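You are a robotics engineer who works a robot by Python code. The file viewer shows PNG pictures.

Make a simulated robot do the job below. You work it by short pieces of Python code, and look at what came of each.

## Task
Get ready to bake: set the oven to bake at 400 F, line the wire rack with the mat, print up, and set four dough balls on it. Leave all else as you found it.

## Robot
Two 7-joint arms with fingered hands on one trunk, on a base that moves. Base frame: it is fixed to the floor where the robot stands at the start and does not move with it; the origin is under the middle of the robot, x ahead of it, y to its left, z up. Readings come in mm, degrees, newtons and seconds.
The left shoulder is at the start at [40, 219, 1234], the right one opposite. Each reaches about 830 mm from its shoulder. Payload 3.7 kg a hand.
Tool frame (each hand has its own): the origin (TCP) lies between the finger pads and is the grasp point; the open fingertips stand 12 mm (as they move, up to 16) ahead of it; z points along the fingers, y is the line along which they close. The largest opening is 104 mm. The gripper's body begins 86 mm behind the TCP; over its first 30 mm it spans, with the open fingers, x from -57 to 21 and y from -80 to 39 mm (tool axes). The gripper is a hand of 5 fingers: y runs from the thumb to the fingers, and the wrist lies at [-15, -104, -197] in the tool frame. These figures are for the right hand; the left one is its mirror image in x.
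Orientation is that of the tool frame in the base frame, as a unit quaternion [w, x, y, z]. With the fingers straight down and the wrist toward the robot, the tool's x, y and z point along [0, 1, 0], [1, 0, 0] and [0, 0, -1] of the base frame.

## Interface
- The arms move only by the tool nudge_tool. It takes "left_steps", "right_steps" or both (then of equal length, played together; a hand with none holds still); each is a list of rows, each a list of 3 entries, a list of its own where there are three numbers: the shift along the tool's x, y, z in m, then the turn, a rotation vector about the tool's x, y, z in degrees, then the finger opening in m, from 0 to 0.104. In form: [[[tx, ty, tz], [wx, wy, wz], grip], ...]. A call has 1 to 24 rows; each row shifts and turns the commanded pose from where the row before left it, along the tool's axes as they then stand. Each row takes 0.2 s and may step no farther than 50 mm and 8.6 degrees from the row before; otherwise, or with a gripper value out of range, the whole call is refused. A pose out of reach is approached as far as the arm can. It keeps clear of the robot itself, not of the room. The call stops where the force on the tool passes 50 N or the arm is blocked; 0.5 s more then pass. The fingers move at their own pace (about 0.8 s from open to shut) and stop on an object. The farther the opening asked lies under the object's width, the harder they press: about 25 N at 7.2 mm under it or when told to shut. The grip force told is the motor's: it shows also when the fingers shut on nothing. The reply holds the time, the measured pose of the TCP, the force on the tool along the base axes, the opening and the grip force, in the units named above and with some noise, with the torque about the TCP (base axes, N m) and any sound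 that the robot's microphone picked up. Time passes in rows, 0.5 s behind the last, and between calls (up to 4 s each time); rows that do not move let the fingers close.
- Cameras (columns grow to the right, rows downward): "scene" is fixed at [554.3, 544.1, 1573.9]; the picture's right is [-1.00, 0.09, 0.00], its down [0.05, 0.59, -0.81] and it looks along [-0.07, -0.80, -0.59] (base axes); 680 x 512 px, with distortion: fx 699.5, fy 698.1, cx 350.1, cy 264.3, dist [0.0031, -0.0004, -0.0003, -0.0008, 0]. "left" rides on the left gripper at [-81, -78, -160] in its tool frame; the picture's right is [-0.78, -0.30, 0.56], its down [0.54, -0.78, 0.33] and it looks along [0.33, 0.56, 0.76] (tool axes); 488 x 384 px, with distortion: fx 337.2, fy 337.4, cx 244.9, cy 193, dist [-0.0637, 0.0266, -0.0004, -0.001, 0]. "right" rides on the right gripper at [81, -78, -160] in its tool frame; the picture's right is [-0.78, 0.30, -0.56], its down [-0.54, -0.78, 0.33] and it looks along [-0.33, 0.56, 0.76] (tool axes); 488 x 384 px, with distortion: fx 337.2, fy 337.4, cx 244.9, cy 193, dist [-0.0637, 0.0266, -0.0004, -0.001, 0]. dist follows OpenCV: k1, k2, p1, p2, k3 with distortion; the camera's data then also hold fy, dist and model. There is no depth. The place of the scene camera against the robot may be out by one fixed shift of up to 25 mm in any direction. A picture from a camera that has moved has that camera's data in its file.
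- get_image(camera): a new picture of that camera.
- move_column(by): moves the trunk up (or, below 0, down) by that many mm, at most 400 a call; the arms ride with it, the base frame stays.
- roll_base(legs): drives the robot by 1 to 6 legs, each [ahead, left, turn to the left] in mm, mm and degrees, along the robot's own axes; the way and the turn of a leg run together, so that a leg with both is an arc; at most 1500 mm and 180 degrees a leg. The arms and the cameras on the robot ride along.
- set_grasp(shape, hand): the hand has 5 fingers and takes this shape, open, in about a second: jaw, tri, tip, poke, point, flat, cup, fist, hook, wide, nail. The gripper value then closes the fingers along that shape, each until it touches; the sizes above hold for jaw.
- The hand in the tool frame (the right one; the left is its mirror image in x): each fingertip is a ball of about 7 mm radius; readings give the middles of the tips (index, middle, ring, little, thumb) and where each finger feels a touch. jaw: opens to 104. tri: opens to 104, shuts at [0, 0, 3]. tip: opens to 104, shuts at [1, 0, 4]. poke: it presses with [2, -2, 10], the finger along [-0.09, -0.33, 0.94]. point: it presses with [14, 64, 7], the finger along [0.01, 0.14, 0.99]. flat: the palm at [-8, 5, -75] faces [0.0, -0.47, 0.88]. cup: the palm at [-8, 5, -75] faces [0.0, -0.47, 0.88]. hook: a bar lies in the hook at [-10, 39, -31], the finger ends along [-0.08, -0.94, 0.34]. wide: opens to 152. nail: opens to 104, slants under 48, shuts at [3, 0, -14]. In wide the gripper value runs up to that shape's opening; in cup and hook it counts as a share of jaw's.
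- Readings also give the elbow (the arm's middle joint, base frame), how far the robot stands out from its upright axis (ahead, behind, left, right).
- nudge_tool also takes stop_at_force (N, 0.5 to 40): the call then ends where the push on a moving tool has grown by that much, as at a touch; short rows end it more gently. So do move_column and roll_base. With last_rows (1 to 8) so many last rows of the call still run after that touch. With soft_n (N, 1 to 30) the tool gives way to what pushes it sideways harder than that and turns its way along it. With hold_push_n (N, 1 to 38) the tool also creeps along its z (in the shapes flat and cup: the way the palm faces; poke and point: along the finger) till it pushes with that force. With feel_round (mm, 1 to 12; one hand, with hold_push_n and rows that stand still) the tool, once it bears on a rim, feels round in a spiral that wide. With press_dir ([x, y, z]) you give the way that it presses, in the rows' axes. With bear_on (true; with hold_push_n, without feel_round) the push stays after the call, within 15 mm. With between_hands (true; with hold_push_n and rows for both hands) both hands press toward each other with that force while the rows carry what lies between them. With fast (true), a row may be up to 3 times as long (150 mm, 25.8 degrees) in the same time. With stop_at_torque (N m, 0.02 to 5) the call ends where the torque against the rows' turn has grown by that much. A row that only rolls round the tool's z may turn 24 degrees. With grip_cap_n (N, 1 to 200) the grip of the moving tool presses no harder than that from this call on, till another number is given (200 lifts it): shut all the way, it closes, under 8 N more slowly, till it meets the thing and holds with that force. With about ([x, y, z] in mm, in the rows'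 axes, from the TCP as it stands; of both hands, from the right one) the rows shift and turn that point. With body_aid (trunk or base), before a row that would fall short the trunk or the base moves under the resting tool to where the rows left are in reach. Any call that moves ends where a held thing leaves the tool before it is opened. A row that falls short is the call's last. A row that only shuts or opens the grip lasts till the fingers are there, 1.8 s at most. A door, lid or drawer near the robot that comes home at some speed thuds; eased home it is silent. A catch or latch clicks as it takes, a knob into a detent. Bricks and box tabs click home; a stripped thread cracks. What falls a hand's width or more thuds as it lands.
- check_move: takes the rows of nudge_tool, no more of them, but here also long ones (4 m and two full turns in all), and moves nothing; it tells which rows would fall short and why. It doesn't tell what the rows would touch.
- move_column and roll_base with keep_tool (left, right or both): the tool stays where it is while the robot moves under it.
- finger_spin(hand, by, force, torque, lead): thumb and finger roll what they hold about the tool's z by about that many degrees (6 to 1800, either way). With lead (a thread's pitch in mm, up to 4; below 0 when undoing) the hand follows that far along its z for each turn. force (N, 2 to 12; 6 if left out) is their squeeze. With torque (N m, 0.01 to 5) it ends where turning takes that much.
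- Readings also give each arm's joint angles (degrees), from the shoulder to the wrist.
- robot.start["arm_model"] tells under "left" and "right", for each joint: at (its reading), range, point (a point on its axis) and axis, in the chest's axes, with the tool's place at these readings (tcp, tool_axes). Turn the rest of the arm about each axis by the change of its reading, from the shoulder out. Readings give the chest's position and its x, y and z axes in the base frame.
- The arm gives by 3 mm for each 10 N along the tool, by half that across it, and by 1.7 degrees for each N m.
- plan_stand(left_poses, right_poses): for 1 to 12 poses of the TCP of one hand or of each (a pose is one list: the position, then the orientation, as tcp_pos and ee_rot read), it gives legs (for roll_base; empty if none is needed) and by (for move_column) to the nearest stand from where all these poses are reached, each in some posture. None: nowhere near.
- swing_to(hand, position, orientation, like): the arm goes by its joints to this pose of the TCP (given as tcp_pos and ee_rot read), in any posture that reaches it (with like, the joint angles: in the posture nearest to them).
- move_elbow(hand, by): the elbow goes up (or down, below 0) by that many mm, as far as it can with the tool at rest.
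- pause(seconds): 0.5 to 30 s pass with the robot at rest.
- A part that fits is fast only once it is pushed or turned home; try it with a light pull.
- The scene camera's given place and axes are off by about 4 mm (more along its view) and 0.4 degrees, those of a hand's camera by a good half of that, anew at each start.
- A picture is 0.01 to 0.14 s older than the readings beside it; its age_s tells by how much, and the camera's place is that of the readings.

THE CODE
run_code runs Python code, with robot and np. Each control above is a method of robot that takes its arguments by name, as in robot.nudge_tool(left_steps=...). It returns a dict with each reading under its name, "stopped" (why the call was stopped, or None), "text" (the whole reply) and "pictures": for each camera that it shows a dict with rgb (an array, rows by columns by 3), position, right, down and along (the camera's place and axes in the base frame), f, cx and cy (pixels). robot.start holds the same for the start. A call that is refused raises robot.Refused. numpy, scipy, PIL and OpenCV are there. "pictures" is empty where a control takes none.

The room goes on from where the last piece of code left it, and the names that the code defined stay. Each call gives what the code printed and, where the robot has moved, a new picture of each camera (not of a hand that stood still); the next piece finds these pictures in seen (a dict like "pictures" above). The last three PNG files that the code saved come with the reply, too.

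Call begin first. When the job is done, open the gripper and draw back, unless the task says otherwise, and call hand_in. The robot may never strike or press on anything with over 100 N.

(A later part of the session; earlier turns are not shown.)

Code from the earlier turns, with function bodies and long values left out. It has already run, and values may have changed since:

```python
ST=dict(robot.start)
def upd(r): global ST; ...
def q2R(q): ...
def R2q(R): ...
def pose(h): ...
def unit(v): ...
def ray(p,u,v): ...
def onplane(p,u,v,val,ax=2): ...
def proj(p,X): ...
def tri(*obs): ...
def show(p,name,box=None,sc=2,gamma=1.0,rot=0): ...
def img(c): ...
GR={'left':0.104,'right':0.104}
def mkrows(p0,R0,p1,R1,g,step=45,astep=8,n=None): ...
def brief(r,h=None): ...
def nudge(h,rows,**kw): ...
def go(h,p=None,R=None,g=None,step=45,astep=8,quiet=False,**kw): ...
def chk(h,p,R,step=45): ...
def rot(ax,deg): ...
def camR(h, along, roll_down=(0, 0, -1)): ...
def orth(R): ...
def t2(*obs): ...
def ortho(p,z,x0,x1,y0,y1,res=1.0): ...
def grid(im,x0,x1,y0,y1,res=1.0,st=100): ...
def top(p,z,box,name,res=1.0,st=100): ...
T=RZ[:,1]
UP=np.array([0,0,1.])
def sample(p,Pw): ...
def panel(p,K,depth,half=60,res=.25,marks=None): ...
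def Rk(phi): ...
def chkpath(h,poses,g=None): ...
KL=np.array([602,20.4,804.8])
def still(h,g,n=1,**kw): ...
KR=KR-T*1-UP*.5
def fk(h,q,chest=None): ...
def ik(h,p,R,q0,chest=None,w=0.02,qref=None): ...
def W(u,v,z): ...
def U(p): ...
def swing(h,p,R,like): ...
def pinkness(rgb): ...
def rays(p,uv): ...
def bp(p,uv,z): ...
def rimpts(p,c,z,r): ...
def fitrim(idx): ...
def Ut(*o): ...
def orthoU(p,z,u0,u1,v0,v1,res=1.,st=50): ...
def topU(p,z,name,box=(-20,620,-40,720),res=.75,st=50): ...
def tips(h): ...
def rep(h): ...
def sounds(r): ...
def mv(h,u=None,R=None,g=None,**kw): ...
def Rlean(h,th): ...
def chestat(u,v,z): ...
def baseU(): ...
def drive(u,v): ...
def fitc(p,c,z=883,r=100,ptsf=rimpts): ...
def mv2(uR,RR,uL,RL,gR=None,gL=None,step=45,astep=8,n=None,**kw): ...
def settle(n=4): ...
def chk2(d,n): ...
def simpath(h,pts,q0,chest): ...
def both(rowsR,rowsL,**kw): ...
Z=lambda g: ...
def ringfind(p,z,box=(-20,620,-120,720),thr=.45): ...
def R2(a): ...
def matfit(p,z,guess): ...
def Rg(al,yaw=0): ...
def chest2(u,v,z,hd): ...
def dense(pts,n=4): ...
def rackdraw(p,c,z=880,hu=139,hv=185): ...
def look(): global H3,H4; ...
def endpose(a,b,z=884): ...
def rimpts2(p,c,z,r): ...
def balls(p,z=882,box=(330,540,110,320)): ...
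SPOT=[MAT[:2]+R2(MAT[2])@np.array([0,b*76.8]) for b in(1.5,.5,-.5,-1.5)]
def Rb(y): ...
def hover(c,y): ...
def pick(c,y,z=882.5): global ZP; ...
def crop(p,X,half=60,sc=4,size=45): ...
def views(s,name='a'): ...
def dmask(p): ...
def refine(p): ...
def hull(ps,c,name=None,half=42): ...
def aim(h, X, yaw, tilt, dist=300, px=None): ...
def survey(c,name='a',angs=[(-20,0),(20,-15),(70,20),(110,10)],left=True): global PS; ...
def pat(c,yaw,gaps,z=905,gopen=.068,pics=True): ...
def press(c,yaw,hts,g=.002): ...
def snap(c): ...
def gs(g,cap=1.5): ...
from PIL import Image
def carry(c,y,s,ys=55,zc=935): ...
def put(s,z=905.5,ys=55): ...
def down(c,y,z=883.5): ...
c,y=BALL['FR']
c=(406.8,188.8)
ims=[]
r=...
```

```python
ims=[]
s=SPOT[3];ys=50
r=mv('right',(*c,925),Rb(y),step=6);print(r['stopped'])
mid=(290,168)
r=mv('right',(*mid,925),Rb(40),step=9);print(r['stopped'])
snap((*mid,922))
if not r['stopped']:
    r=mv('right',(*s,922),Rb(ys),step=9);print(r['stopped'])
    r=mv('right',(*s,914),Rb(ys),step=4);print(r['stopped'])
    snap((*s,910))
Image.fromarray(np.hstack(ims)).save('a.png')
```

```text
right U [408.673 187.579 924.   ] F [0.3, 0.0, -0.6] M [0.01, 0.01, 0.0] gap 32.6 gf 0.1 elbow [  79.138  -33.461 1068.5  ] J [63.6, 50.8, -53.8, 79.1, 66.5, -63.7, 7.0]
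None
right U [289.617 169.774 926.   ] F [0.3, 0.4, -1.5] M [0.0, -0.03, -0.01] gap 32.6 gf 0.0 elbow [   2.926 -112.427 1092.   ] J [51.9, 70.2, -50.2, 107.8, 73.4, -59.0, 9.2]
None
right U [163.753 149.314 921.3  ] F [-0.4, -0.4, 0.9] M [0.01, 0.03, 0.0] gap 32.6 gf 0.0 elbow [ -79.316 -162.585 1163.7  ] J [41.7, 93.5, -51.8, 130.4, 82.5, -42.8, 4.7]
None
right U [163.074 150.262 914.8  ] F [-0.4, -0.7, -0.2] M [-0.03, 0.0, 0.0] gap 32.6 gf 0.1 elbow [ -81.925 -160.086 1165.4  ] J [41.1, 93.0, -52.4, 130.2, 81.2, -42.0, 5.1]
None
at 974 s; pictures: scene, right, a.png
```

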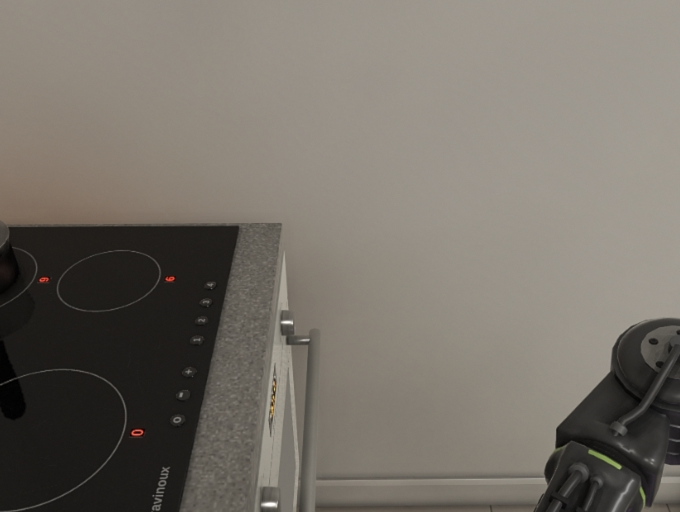

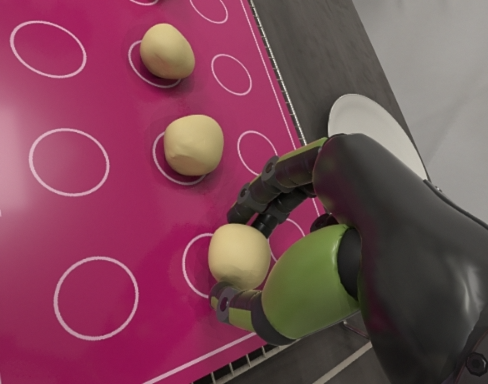

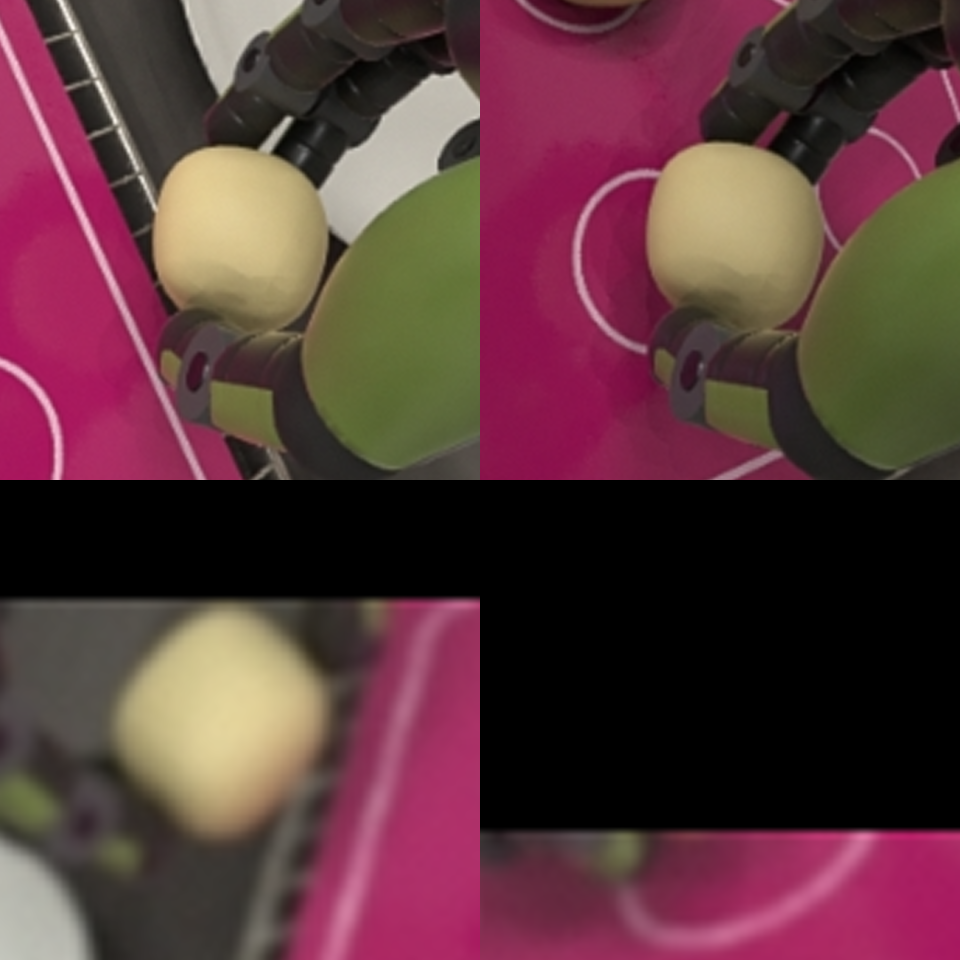

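```python
ims=[]
put(s,904,ys)
Image.fromarray(np.hstack([i[:480] for i in ims])).save('a.png')
```

```text
right U [164.232 148.349 904.5  ] F [0.4, 0.2, -0.6] M [-0.02, 0.04, -0.02] gap 32.6 gf 0.0 elbow [ -77.898 -160.264 1161.6  ] J [39.9, 92.6, -53.5, 129.6, 79.5, -40.4, 5.2]
None
0.04 gap 39.2 gf 0.0 tips y [ 27.4  27.5 -28. ]
0.056 gap 54.8 gf 0.0 tips y [ 34.8  33.8 -36.3]
right U [163.346 149.381 925.1  ] F [-0.4, 0.7, 0.6] M [0.0, 0.01, -0.01] gap 55.1 gf 0.1 elbow [ -88.578 -163.43  1169.2  ] J [41.8, 93.5, -51.2, 130.6, 82.4, -43.3, 5.6]
right U [162.783 150.139 958.8  ] F [-0.5, -0.2, 0.8] M [0.0, -0.01, 0.0] gap 55.1 gf 0.1 elbow [ -87.112 -161.707 1168.9  ] J [45.0, 94.0, -46.8, 130.9, 88.7, -49.0, 4.0]
at 980 s; pictures: scene, right, a.png
```

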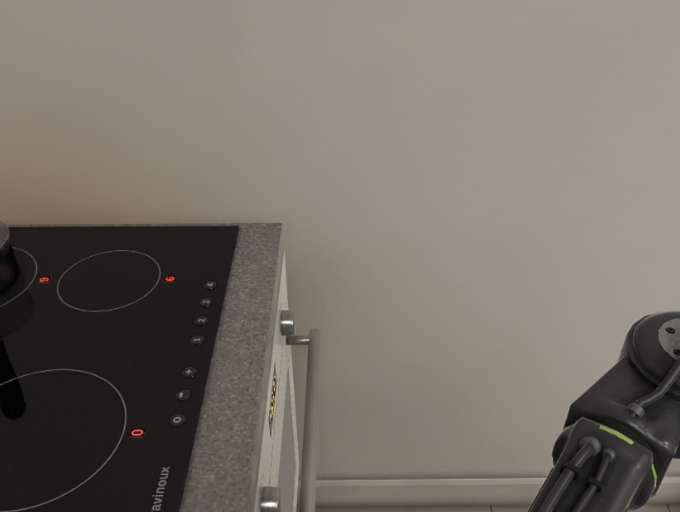

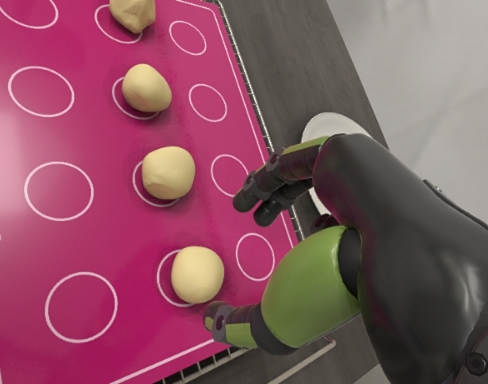

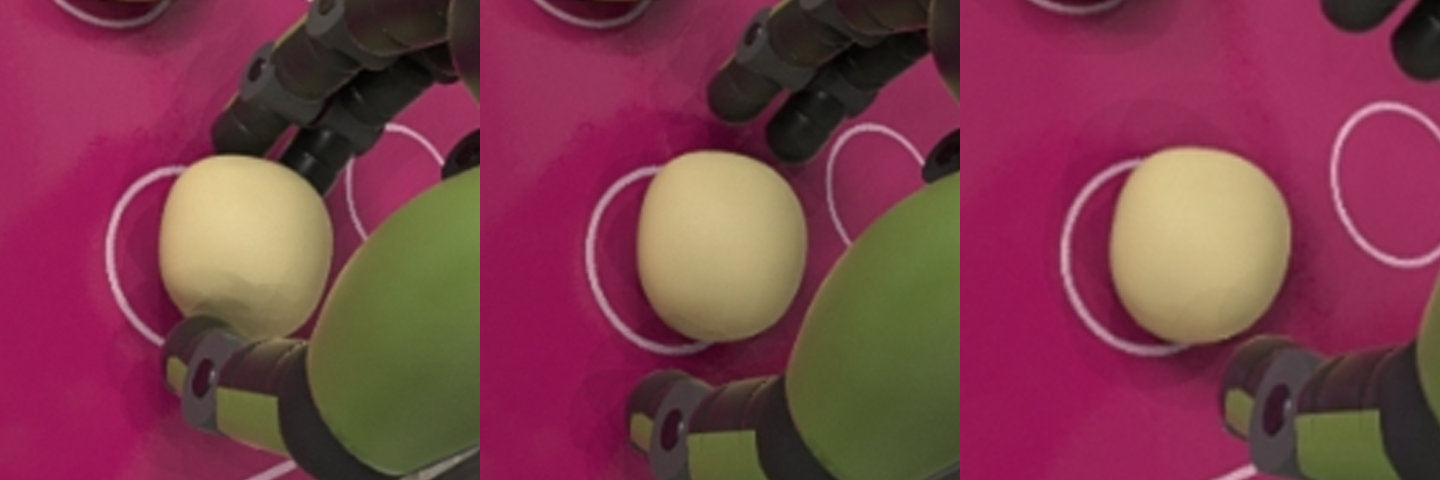

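```python
r=mv('right',(230,170,1000),Rb(45),step=20)
r=mv('right',(290,200,1080),Rb(40),step=20);print(r['stopped'])
settle(2)
p=img('right')
Image.fromarray(p['rgb']).resize((976,768),Image.BICUBIC).save('r.png')
pl=img('left')
Image.fromarray(pl['rgb']).resize((976,768),Image.BICUBIC).save('l.png')
```

```text
right U [231.475 169.209 999.8  ] F [0.8, -0.7, 1.0] M [-0.01, -0.03, 0.02] gap 55.1 gf 0.1 elbow [ -20.147 -133.646 1124.3  ] J [54.6, 77.2, -42.6, 119.2, 83.5, -67.1, 9.7]
right U [ 290.784  200.165 1080.4  ] F [-0.3, -0.6, 0.5] M [0.0, 0.0, 0.01] gap 55.1 gf 0.0 elbow [  57.123  -74.057 1117.9  ] J [71.7, 59.7, -42.3, 104.4, 78.9, -85.6, 13.1]
None
at 984 s; pictures: scene, right, r.png, l.png
```

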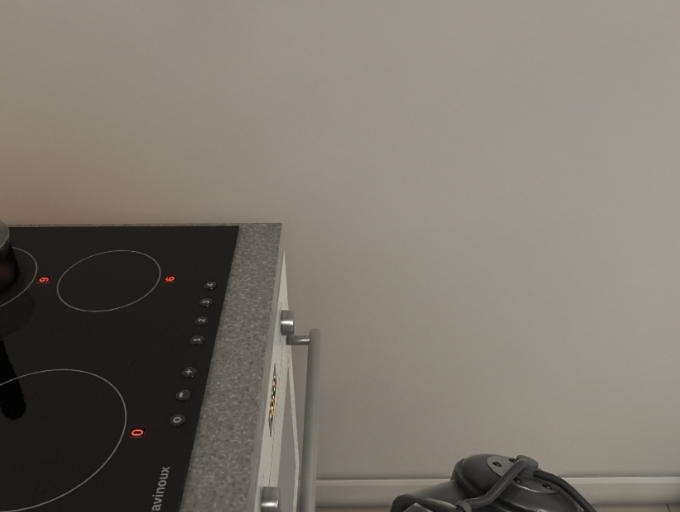

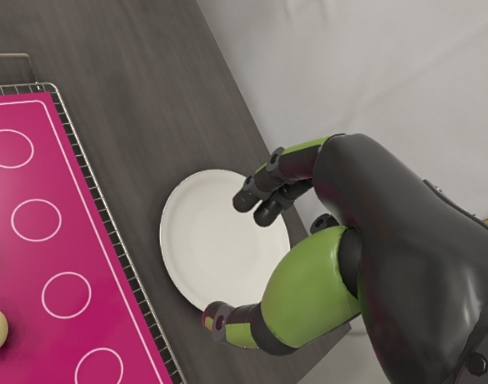

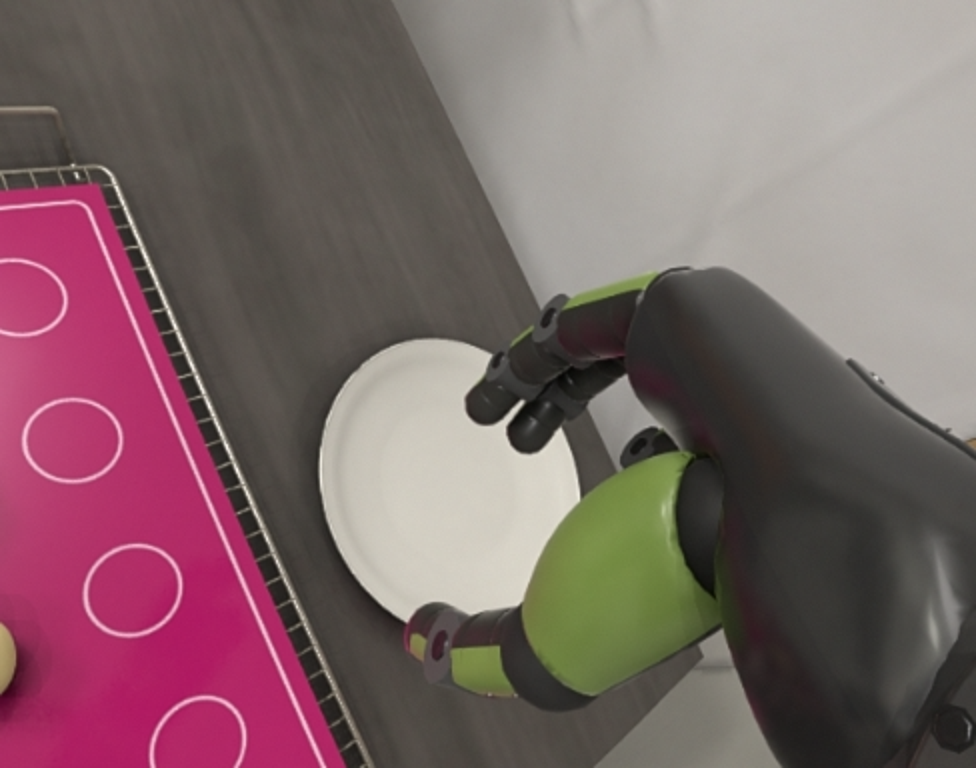

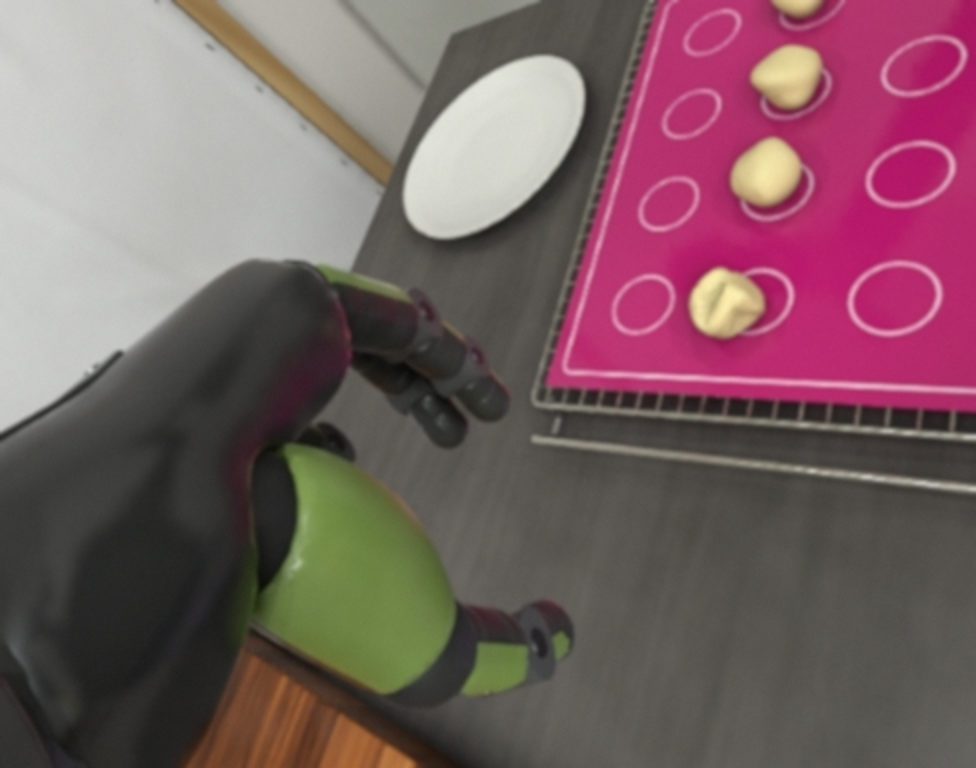

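```python
print(baseU(), ST['robot x, y, heading'], ST['stands out'])
r=drive(-450,345);print(r['stopped'])
settle(2);rep('right');rep('left')
p=img('right')
Image.fromarray(p['rgb']).resize((976,768),Image.BICUBIC).save('r.png')
Image.fromarray(orthoU(p,885,-30,560,0,540,.7,50)).save('o.png')
```

```text
[-270.549  345.114    0.   ] [130.0, 715.7, 10.6] [571.0, 346.0, 520.0, 564.0]
base [-446.458  341.896    0.   ] [-45.6, 726.6, 10.4]
None
right U [ 110.81   201.335 1081.5  ] F [-0.55, 0.1, 0.0] M [0.0, 0.02, 0.02] gap 55.1 gf 0.1 elbow [-120.489  -74.804 1119.7  ] J [71.6, 59.8, -42.3, 104.4, 78.9, -85.5, 13.1]
left U [ -38.325  554.262 1071.3  ] F [0.6, -0.3, -0.35] M [-0.01, 0.07, -0.03] gap 55.3 gf 0.0 elbow [-317.105  845.191 1184.8  ] J [95.2, 50.1, -77.2, 109.1, 102.5, -62.7, -5.1]
at 987 s; pictures: scene, right, left, r.png, o.png
```

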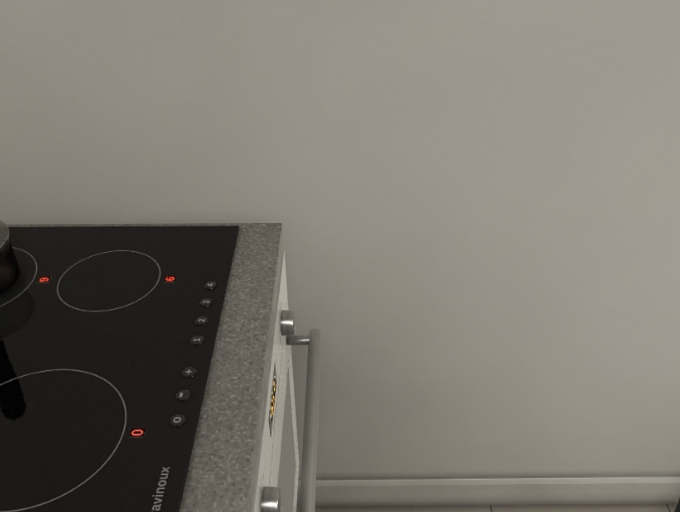

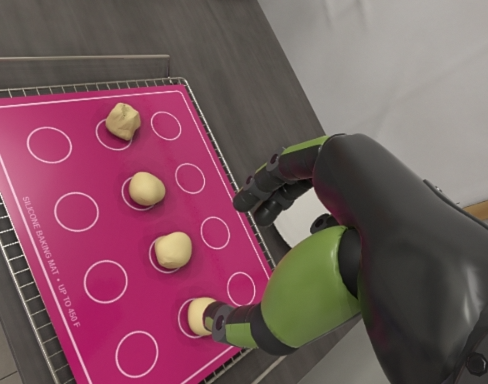

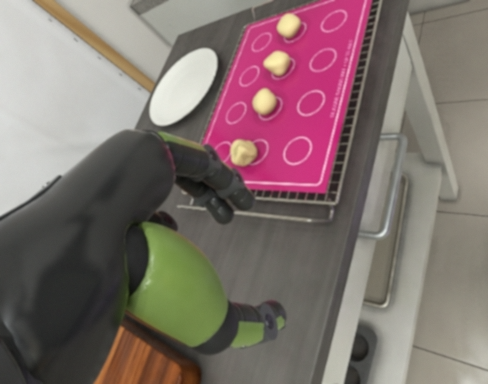

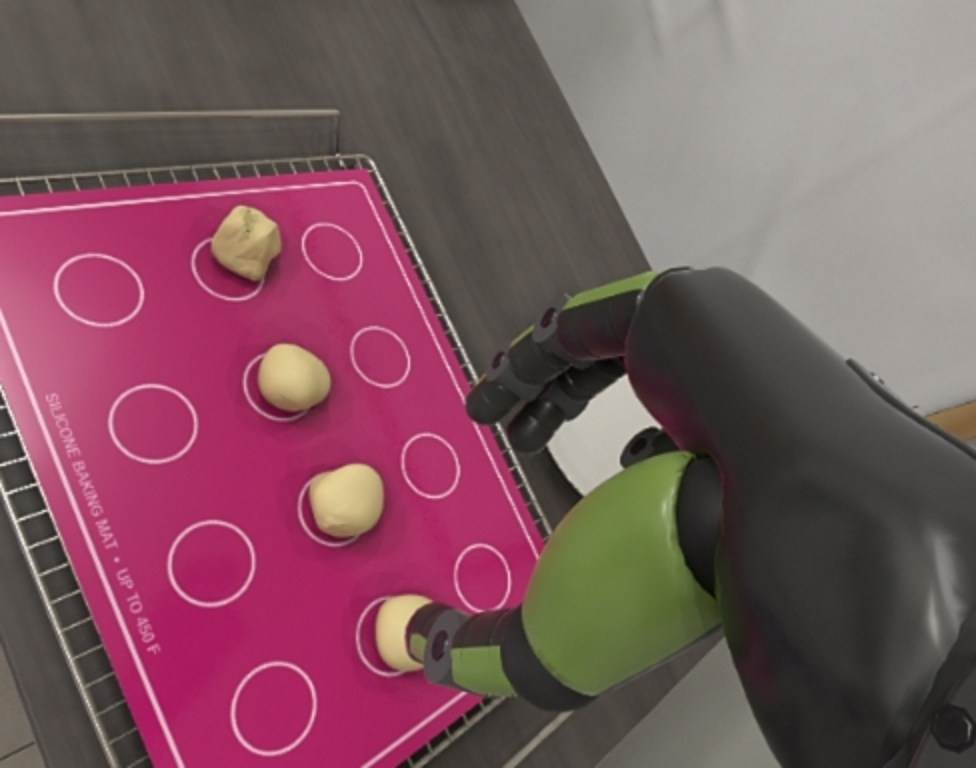

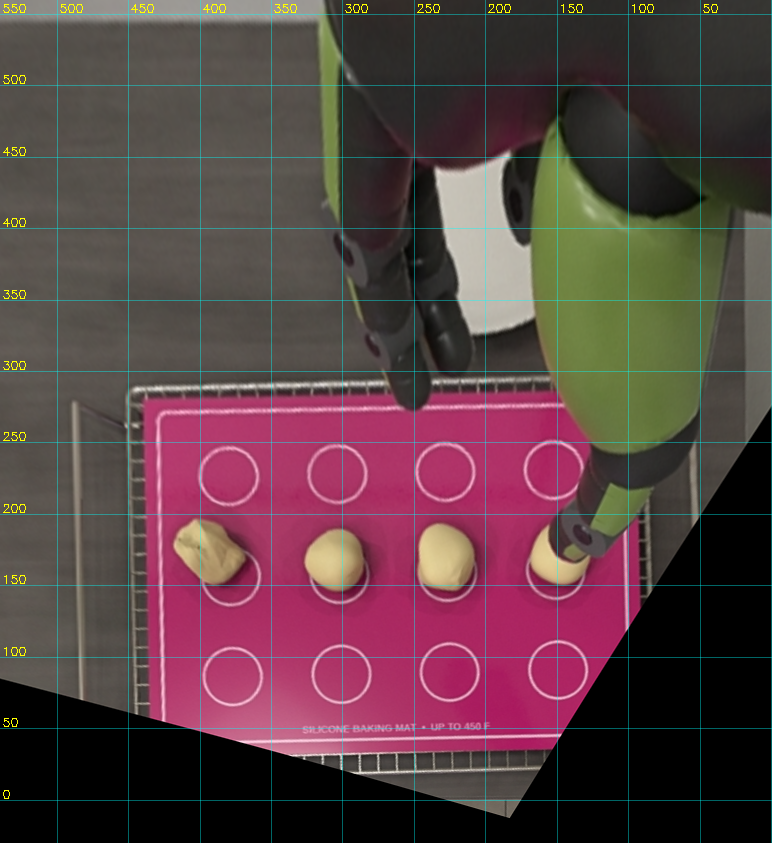

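```python
x,yy,hd=ST['robot x, y, heading']
d=rot('z',-hd)@np.array([-120-x,430-yy,0]);print(d)
r=upd(robot.roll_base(legs=[[float(d[0]),float(d[1]),0],[0,0,-28]]));sounds(r);print(r['stopped'],ST['robot x, y, heading'],ST['stands out'])
p=img('right');pl=img('left')
D=np.array([588,-150,805.])
print(p['position'],proj(p,[D,KL,KR]),pose('right')[0],ST['right_elbow'])
print(pl['position'],proj(pl,[D,KL,KR]))
```

```text
[-126.818 -278.279    0.   ]
None [-119.1, 430.3, -17.8] [571.0, 346.0, 518.0, 565.0]
[ 180.7   75.8 1236.4] [[288.001 198.79 ]
 [222.353 133.273]
 [345.328 256.986]] [ 273.9    8.1 1080.8] [-70.1, -95.4, 1117.7]
[ 249.6  465.1 1224.5] [[193.466 115.987]
 [193.469 175.043]
 [193.942  69.963]]
at 991 s; pictures: scene, right, left
```

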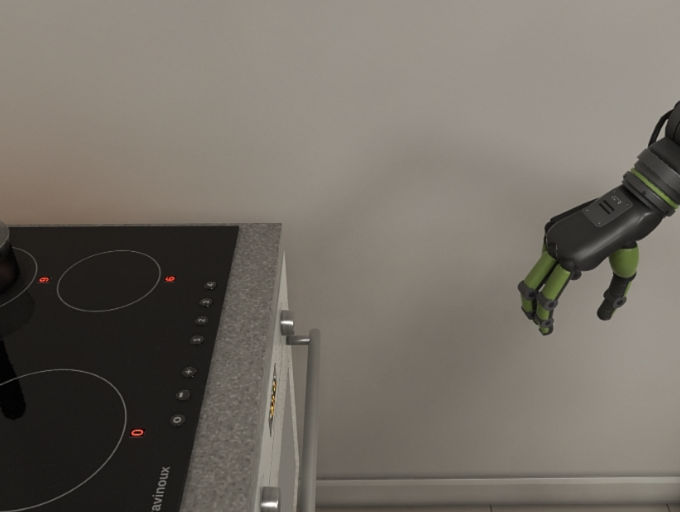

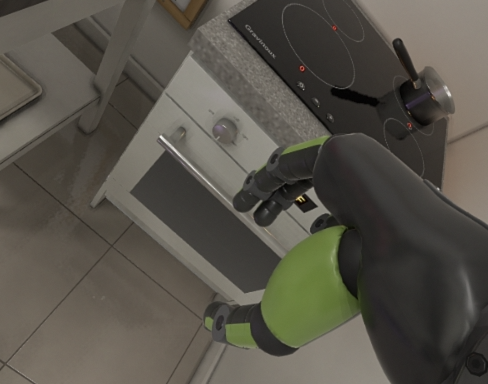

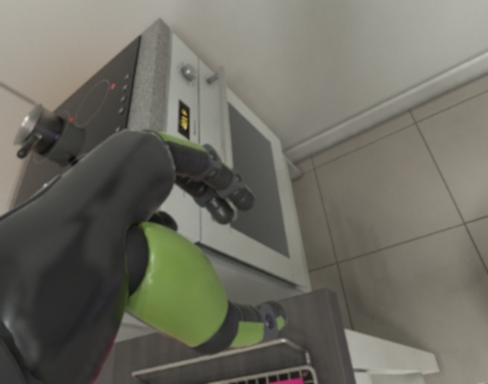

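```python
p0,R0=pose('right')
def camat(P,R):
    q=dict(p);dR=R@R0.T
    q['position']=P+dR@(np.array(p['position'])-p0)
    for k in ['right','down','along']: q[k]=dR@np.array(p[k])
    return q
for P,a,b in [((310,-130,940),-25,-10),((310,-130,940),-35,-15),((300,-150,900),-35,-20),((300,-120,900),-45,-20)]:
    R=rot('y',b)@rot('z',a)@R0
    print(P,a,b,proj(camat(np.array(P,float),R),[D,KL,KR]).round().tolist());print(chk('right',P,R)[:300])
```

```text
(310, -130, 940) -25 -10 [[187.0, 102.0], [51.0, 35.0], [286.0, 152.0]]
every row is in reach
right fingertips at the last pose, as now bent (base frame): [[345.0, -132.0, 943.0], [340.0, -149.0, 942.0], [284.0, -151.0, 992.0], [278.0, -162.0, 997.0], [276.0, -119.0, 930.0]]
(310, -130, 940) -35 -15 [[150.0, 108.0], [-6.0, 61.0], [257.0, 142.0]]
every row is in reach
right fingertips at the last pose, as now bent (base frame): [[344.0, -138.0, 946.0], [336.0, -154.0, 944.0], [276.0, -148.0, 989.0], [269.0, -159.0, 993.0], [280.0, -113.0, 928.0]]
(300, -150, 900) -35 -20 [[138.0, 95.0], [-29.0, 43.0], [252.0, 131.0]]
every row is in reach
right fingertips at the last pose, as now bent (base frame): [[334.0, -158.0, 909.0], [326.0, -174.0, 906.0], [262.0, -169.0, 946.0], [254.0, -179.0, 949.0], [271.0, -133.0, 885.0]]
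(300, -120, 900) -45 -20 [[129.0, 91.0], [-50.0, 61.0], [243.0, 112.0]]
every row is in reach
right fingertips at the last pose, as now bent (base frame): [[332.0, -134.0, 908.0], [321.0, -148.0, 904.0], [260.0, -135.0, 945.0], [250.0, -144.0, 947.0], [274.0, -98.0, 886.0]]
at 991 s; pictures: scene
```

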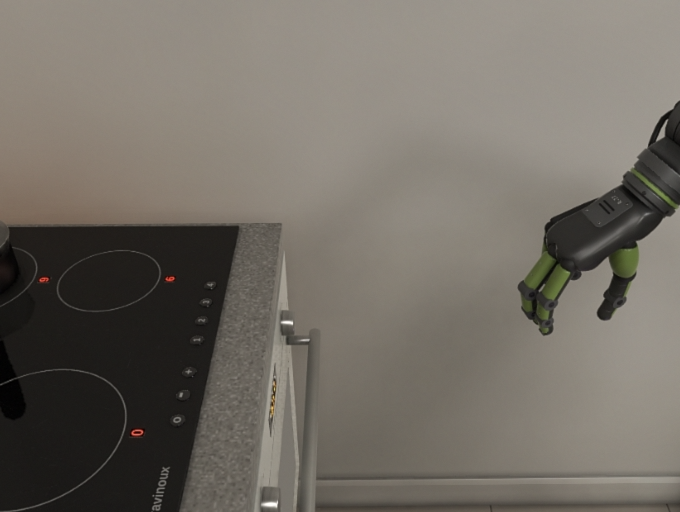

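```python
R1=rot('y',-10)@rot('z',-25)@R0
r=go('right',np.array([310,-130,940.]),R1,None,quiet=True,step=25);sounds(r);print(r['stopped']);settle(2)
p1=img('right')
R2=rot('y',-15)@rot('z',-45)@R0
r=go('right',np.array([330,-190,925.]),R2,None,quiet=True,step=25);sounds(r);print(r['stopped']);settle(2)
p2=img('right')
def rect(p):
    a=np.arange(-230,230,.4);b=np.arange(-60,60,.4);A,B=np.meshgrid(a,b)
    return sample(p,(KL+KR)/2-A[...,None]*T-B[...,None]*UP)
Image.fromarray(np.vstack([rect(p1),rect(p2)])).save('a.png')
Image.fromarray(np.hstack([panel(p1,KL,0),panel(p2,KR,0)])).save('b.png')
```

```text
None
None
at 997 s; pictures: scene, right, a.png, b.png
```

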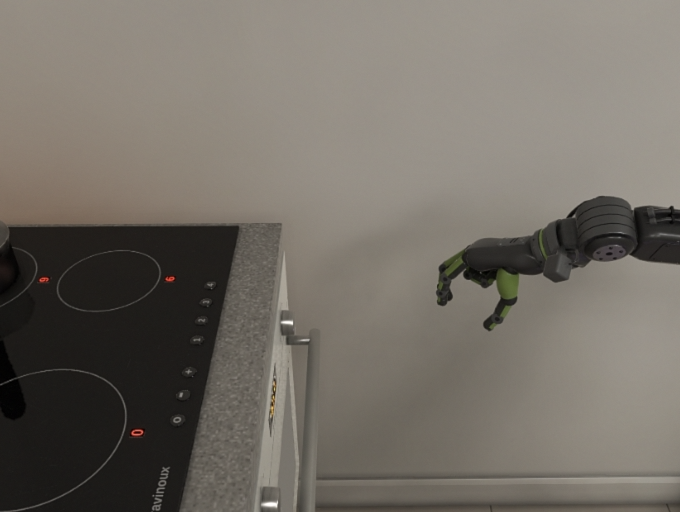

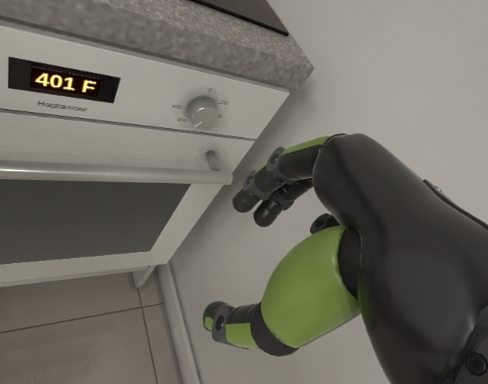

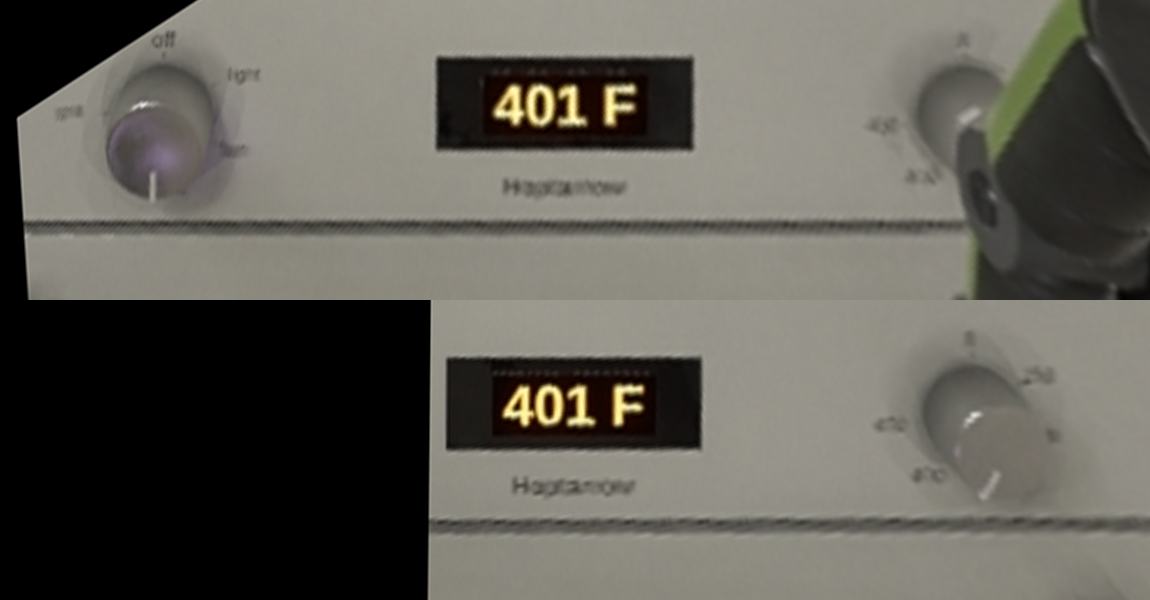

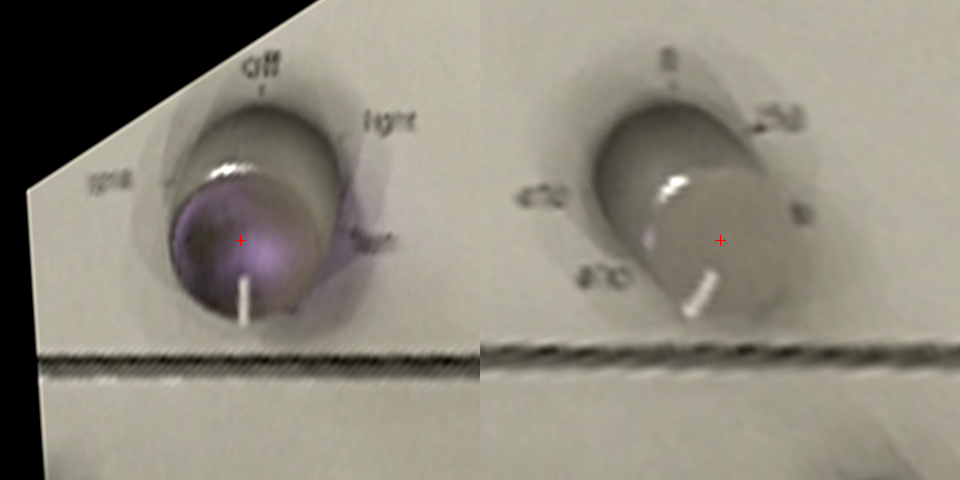

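```python
r=go('right',np.array([300,-90,1000.]),R1,None,quiet=True,step=25);print(r['stopped'])
r=go('right',p0,R0,None,quiet=True,step=25);print(r['stopped'])
r=upd(robot.nudge_tool(left_steps=[[[0,0,0],[0,0,0],.1]]*3,right_steps=[[[0,0,0],[0,0,0],.1]]*3));GR['left']=GR['right']=.1
r=upd(robot.roll_base(legs=[[0,0,28],[-20,250,0]]));sounds(r);print(r['stopped'],baseU(),ST['robot x, y, heading'])
settle(2);rep('right');rep('left')
p=img('right');pl=img('left')
Image.fromarray(p['rgb']).resize((976,768),Image.BICUBIC).save('r.png')
Image.fromarray(pl['rgb']).resize((976,768),Image.BICUBIC).save('l.png')
```

```text
None
None
None [-582.956  276.538    0.   ] [-186.9, 672.4, 10.6]
right U [ -23.753  133.124 1080.55 ] F [-0.25, 0.25, -0.15] M [-0.03, 0.03, 0.03] gap 96.7 gf 0.2 elbow [-254.128 -139.53  1116.4  ] J [70.3, 59.4, -40.5, 104.5, 78.8, -86.2, 12.7]
left U [-168.758  488.339 1070.9  ] F [-0.5, 0.0, -0.1] M [0.01, -0.02, 0.0] gap 96.1 gf 0.1 elbow [-450.97   777.036 1179.6  ] J [95.0, 50.2, -77.2, 109.0, 102.5, -62.7, -5.5]
at 1007 s; pictures: scene, right, left, r.png, l.png
```

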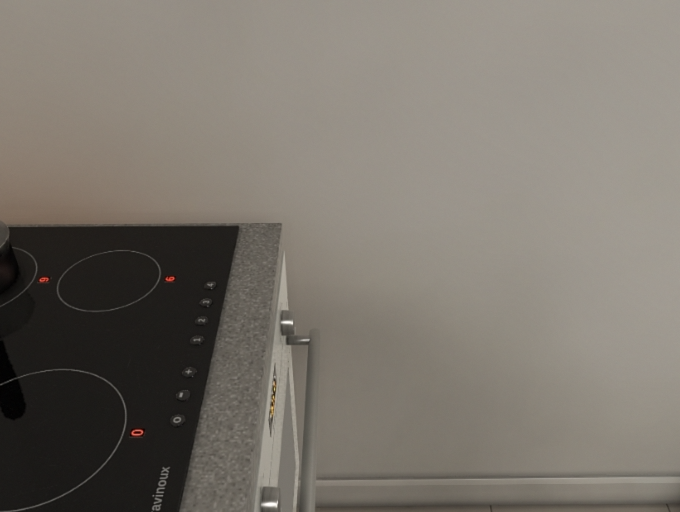

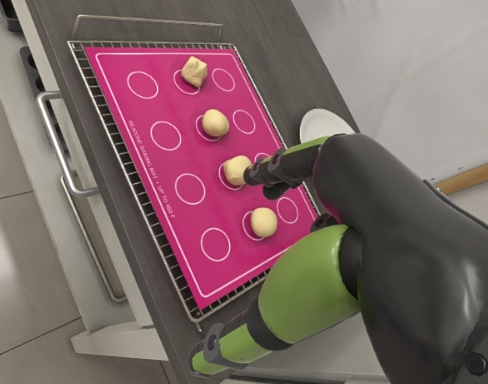

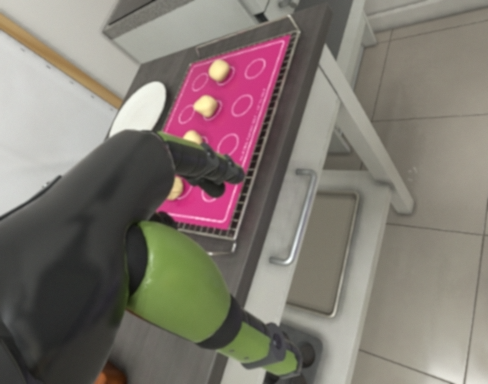

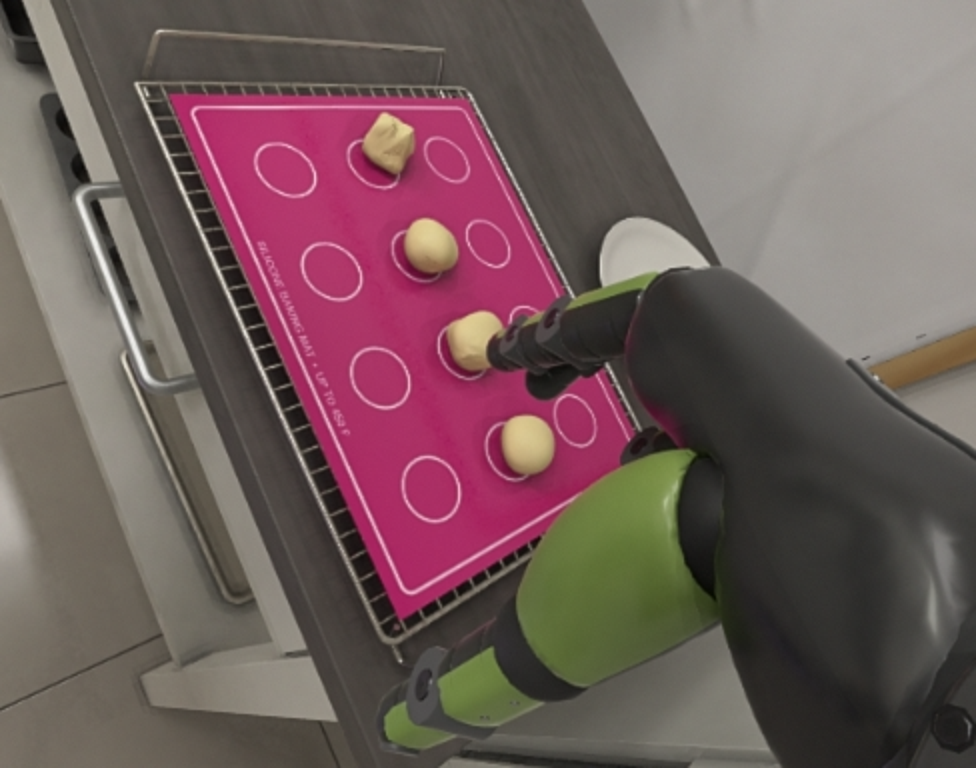

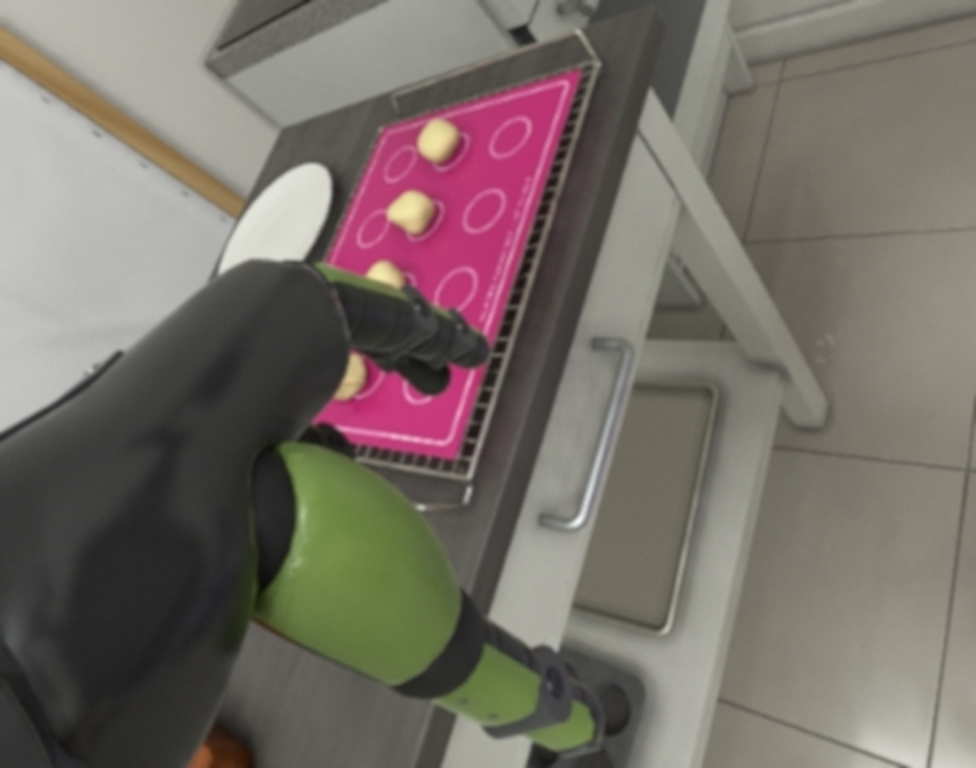

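Request:
hand_in()

```text
Handed in.
```

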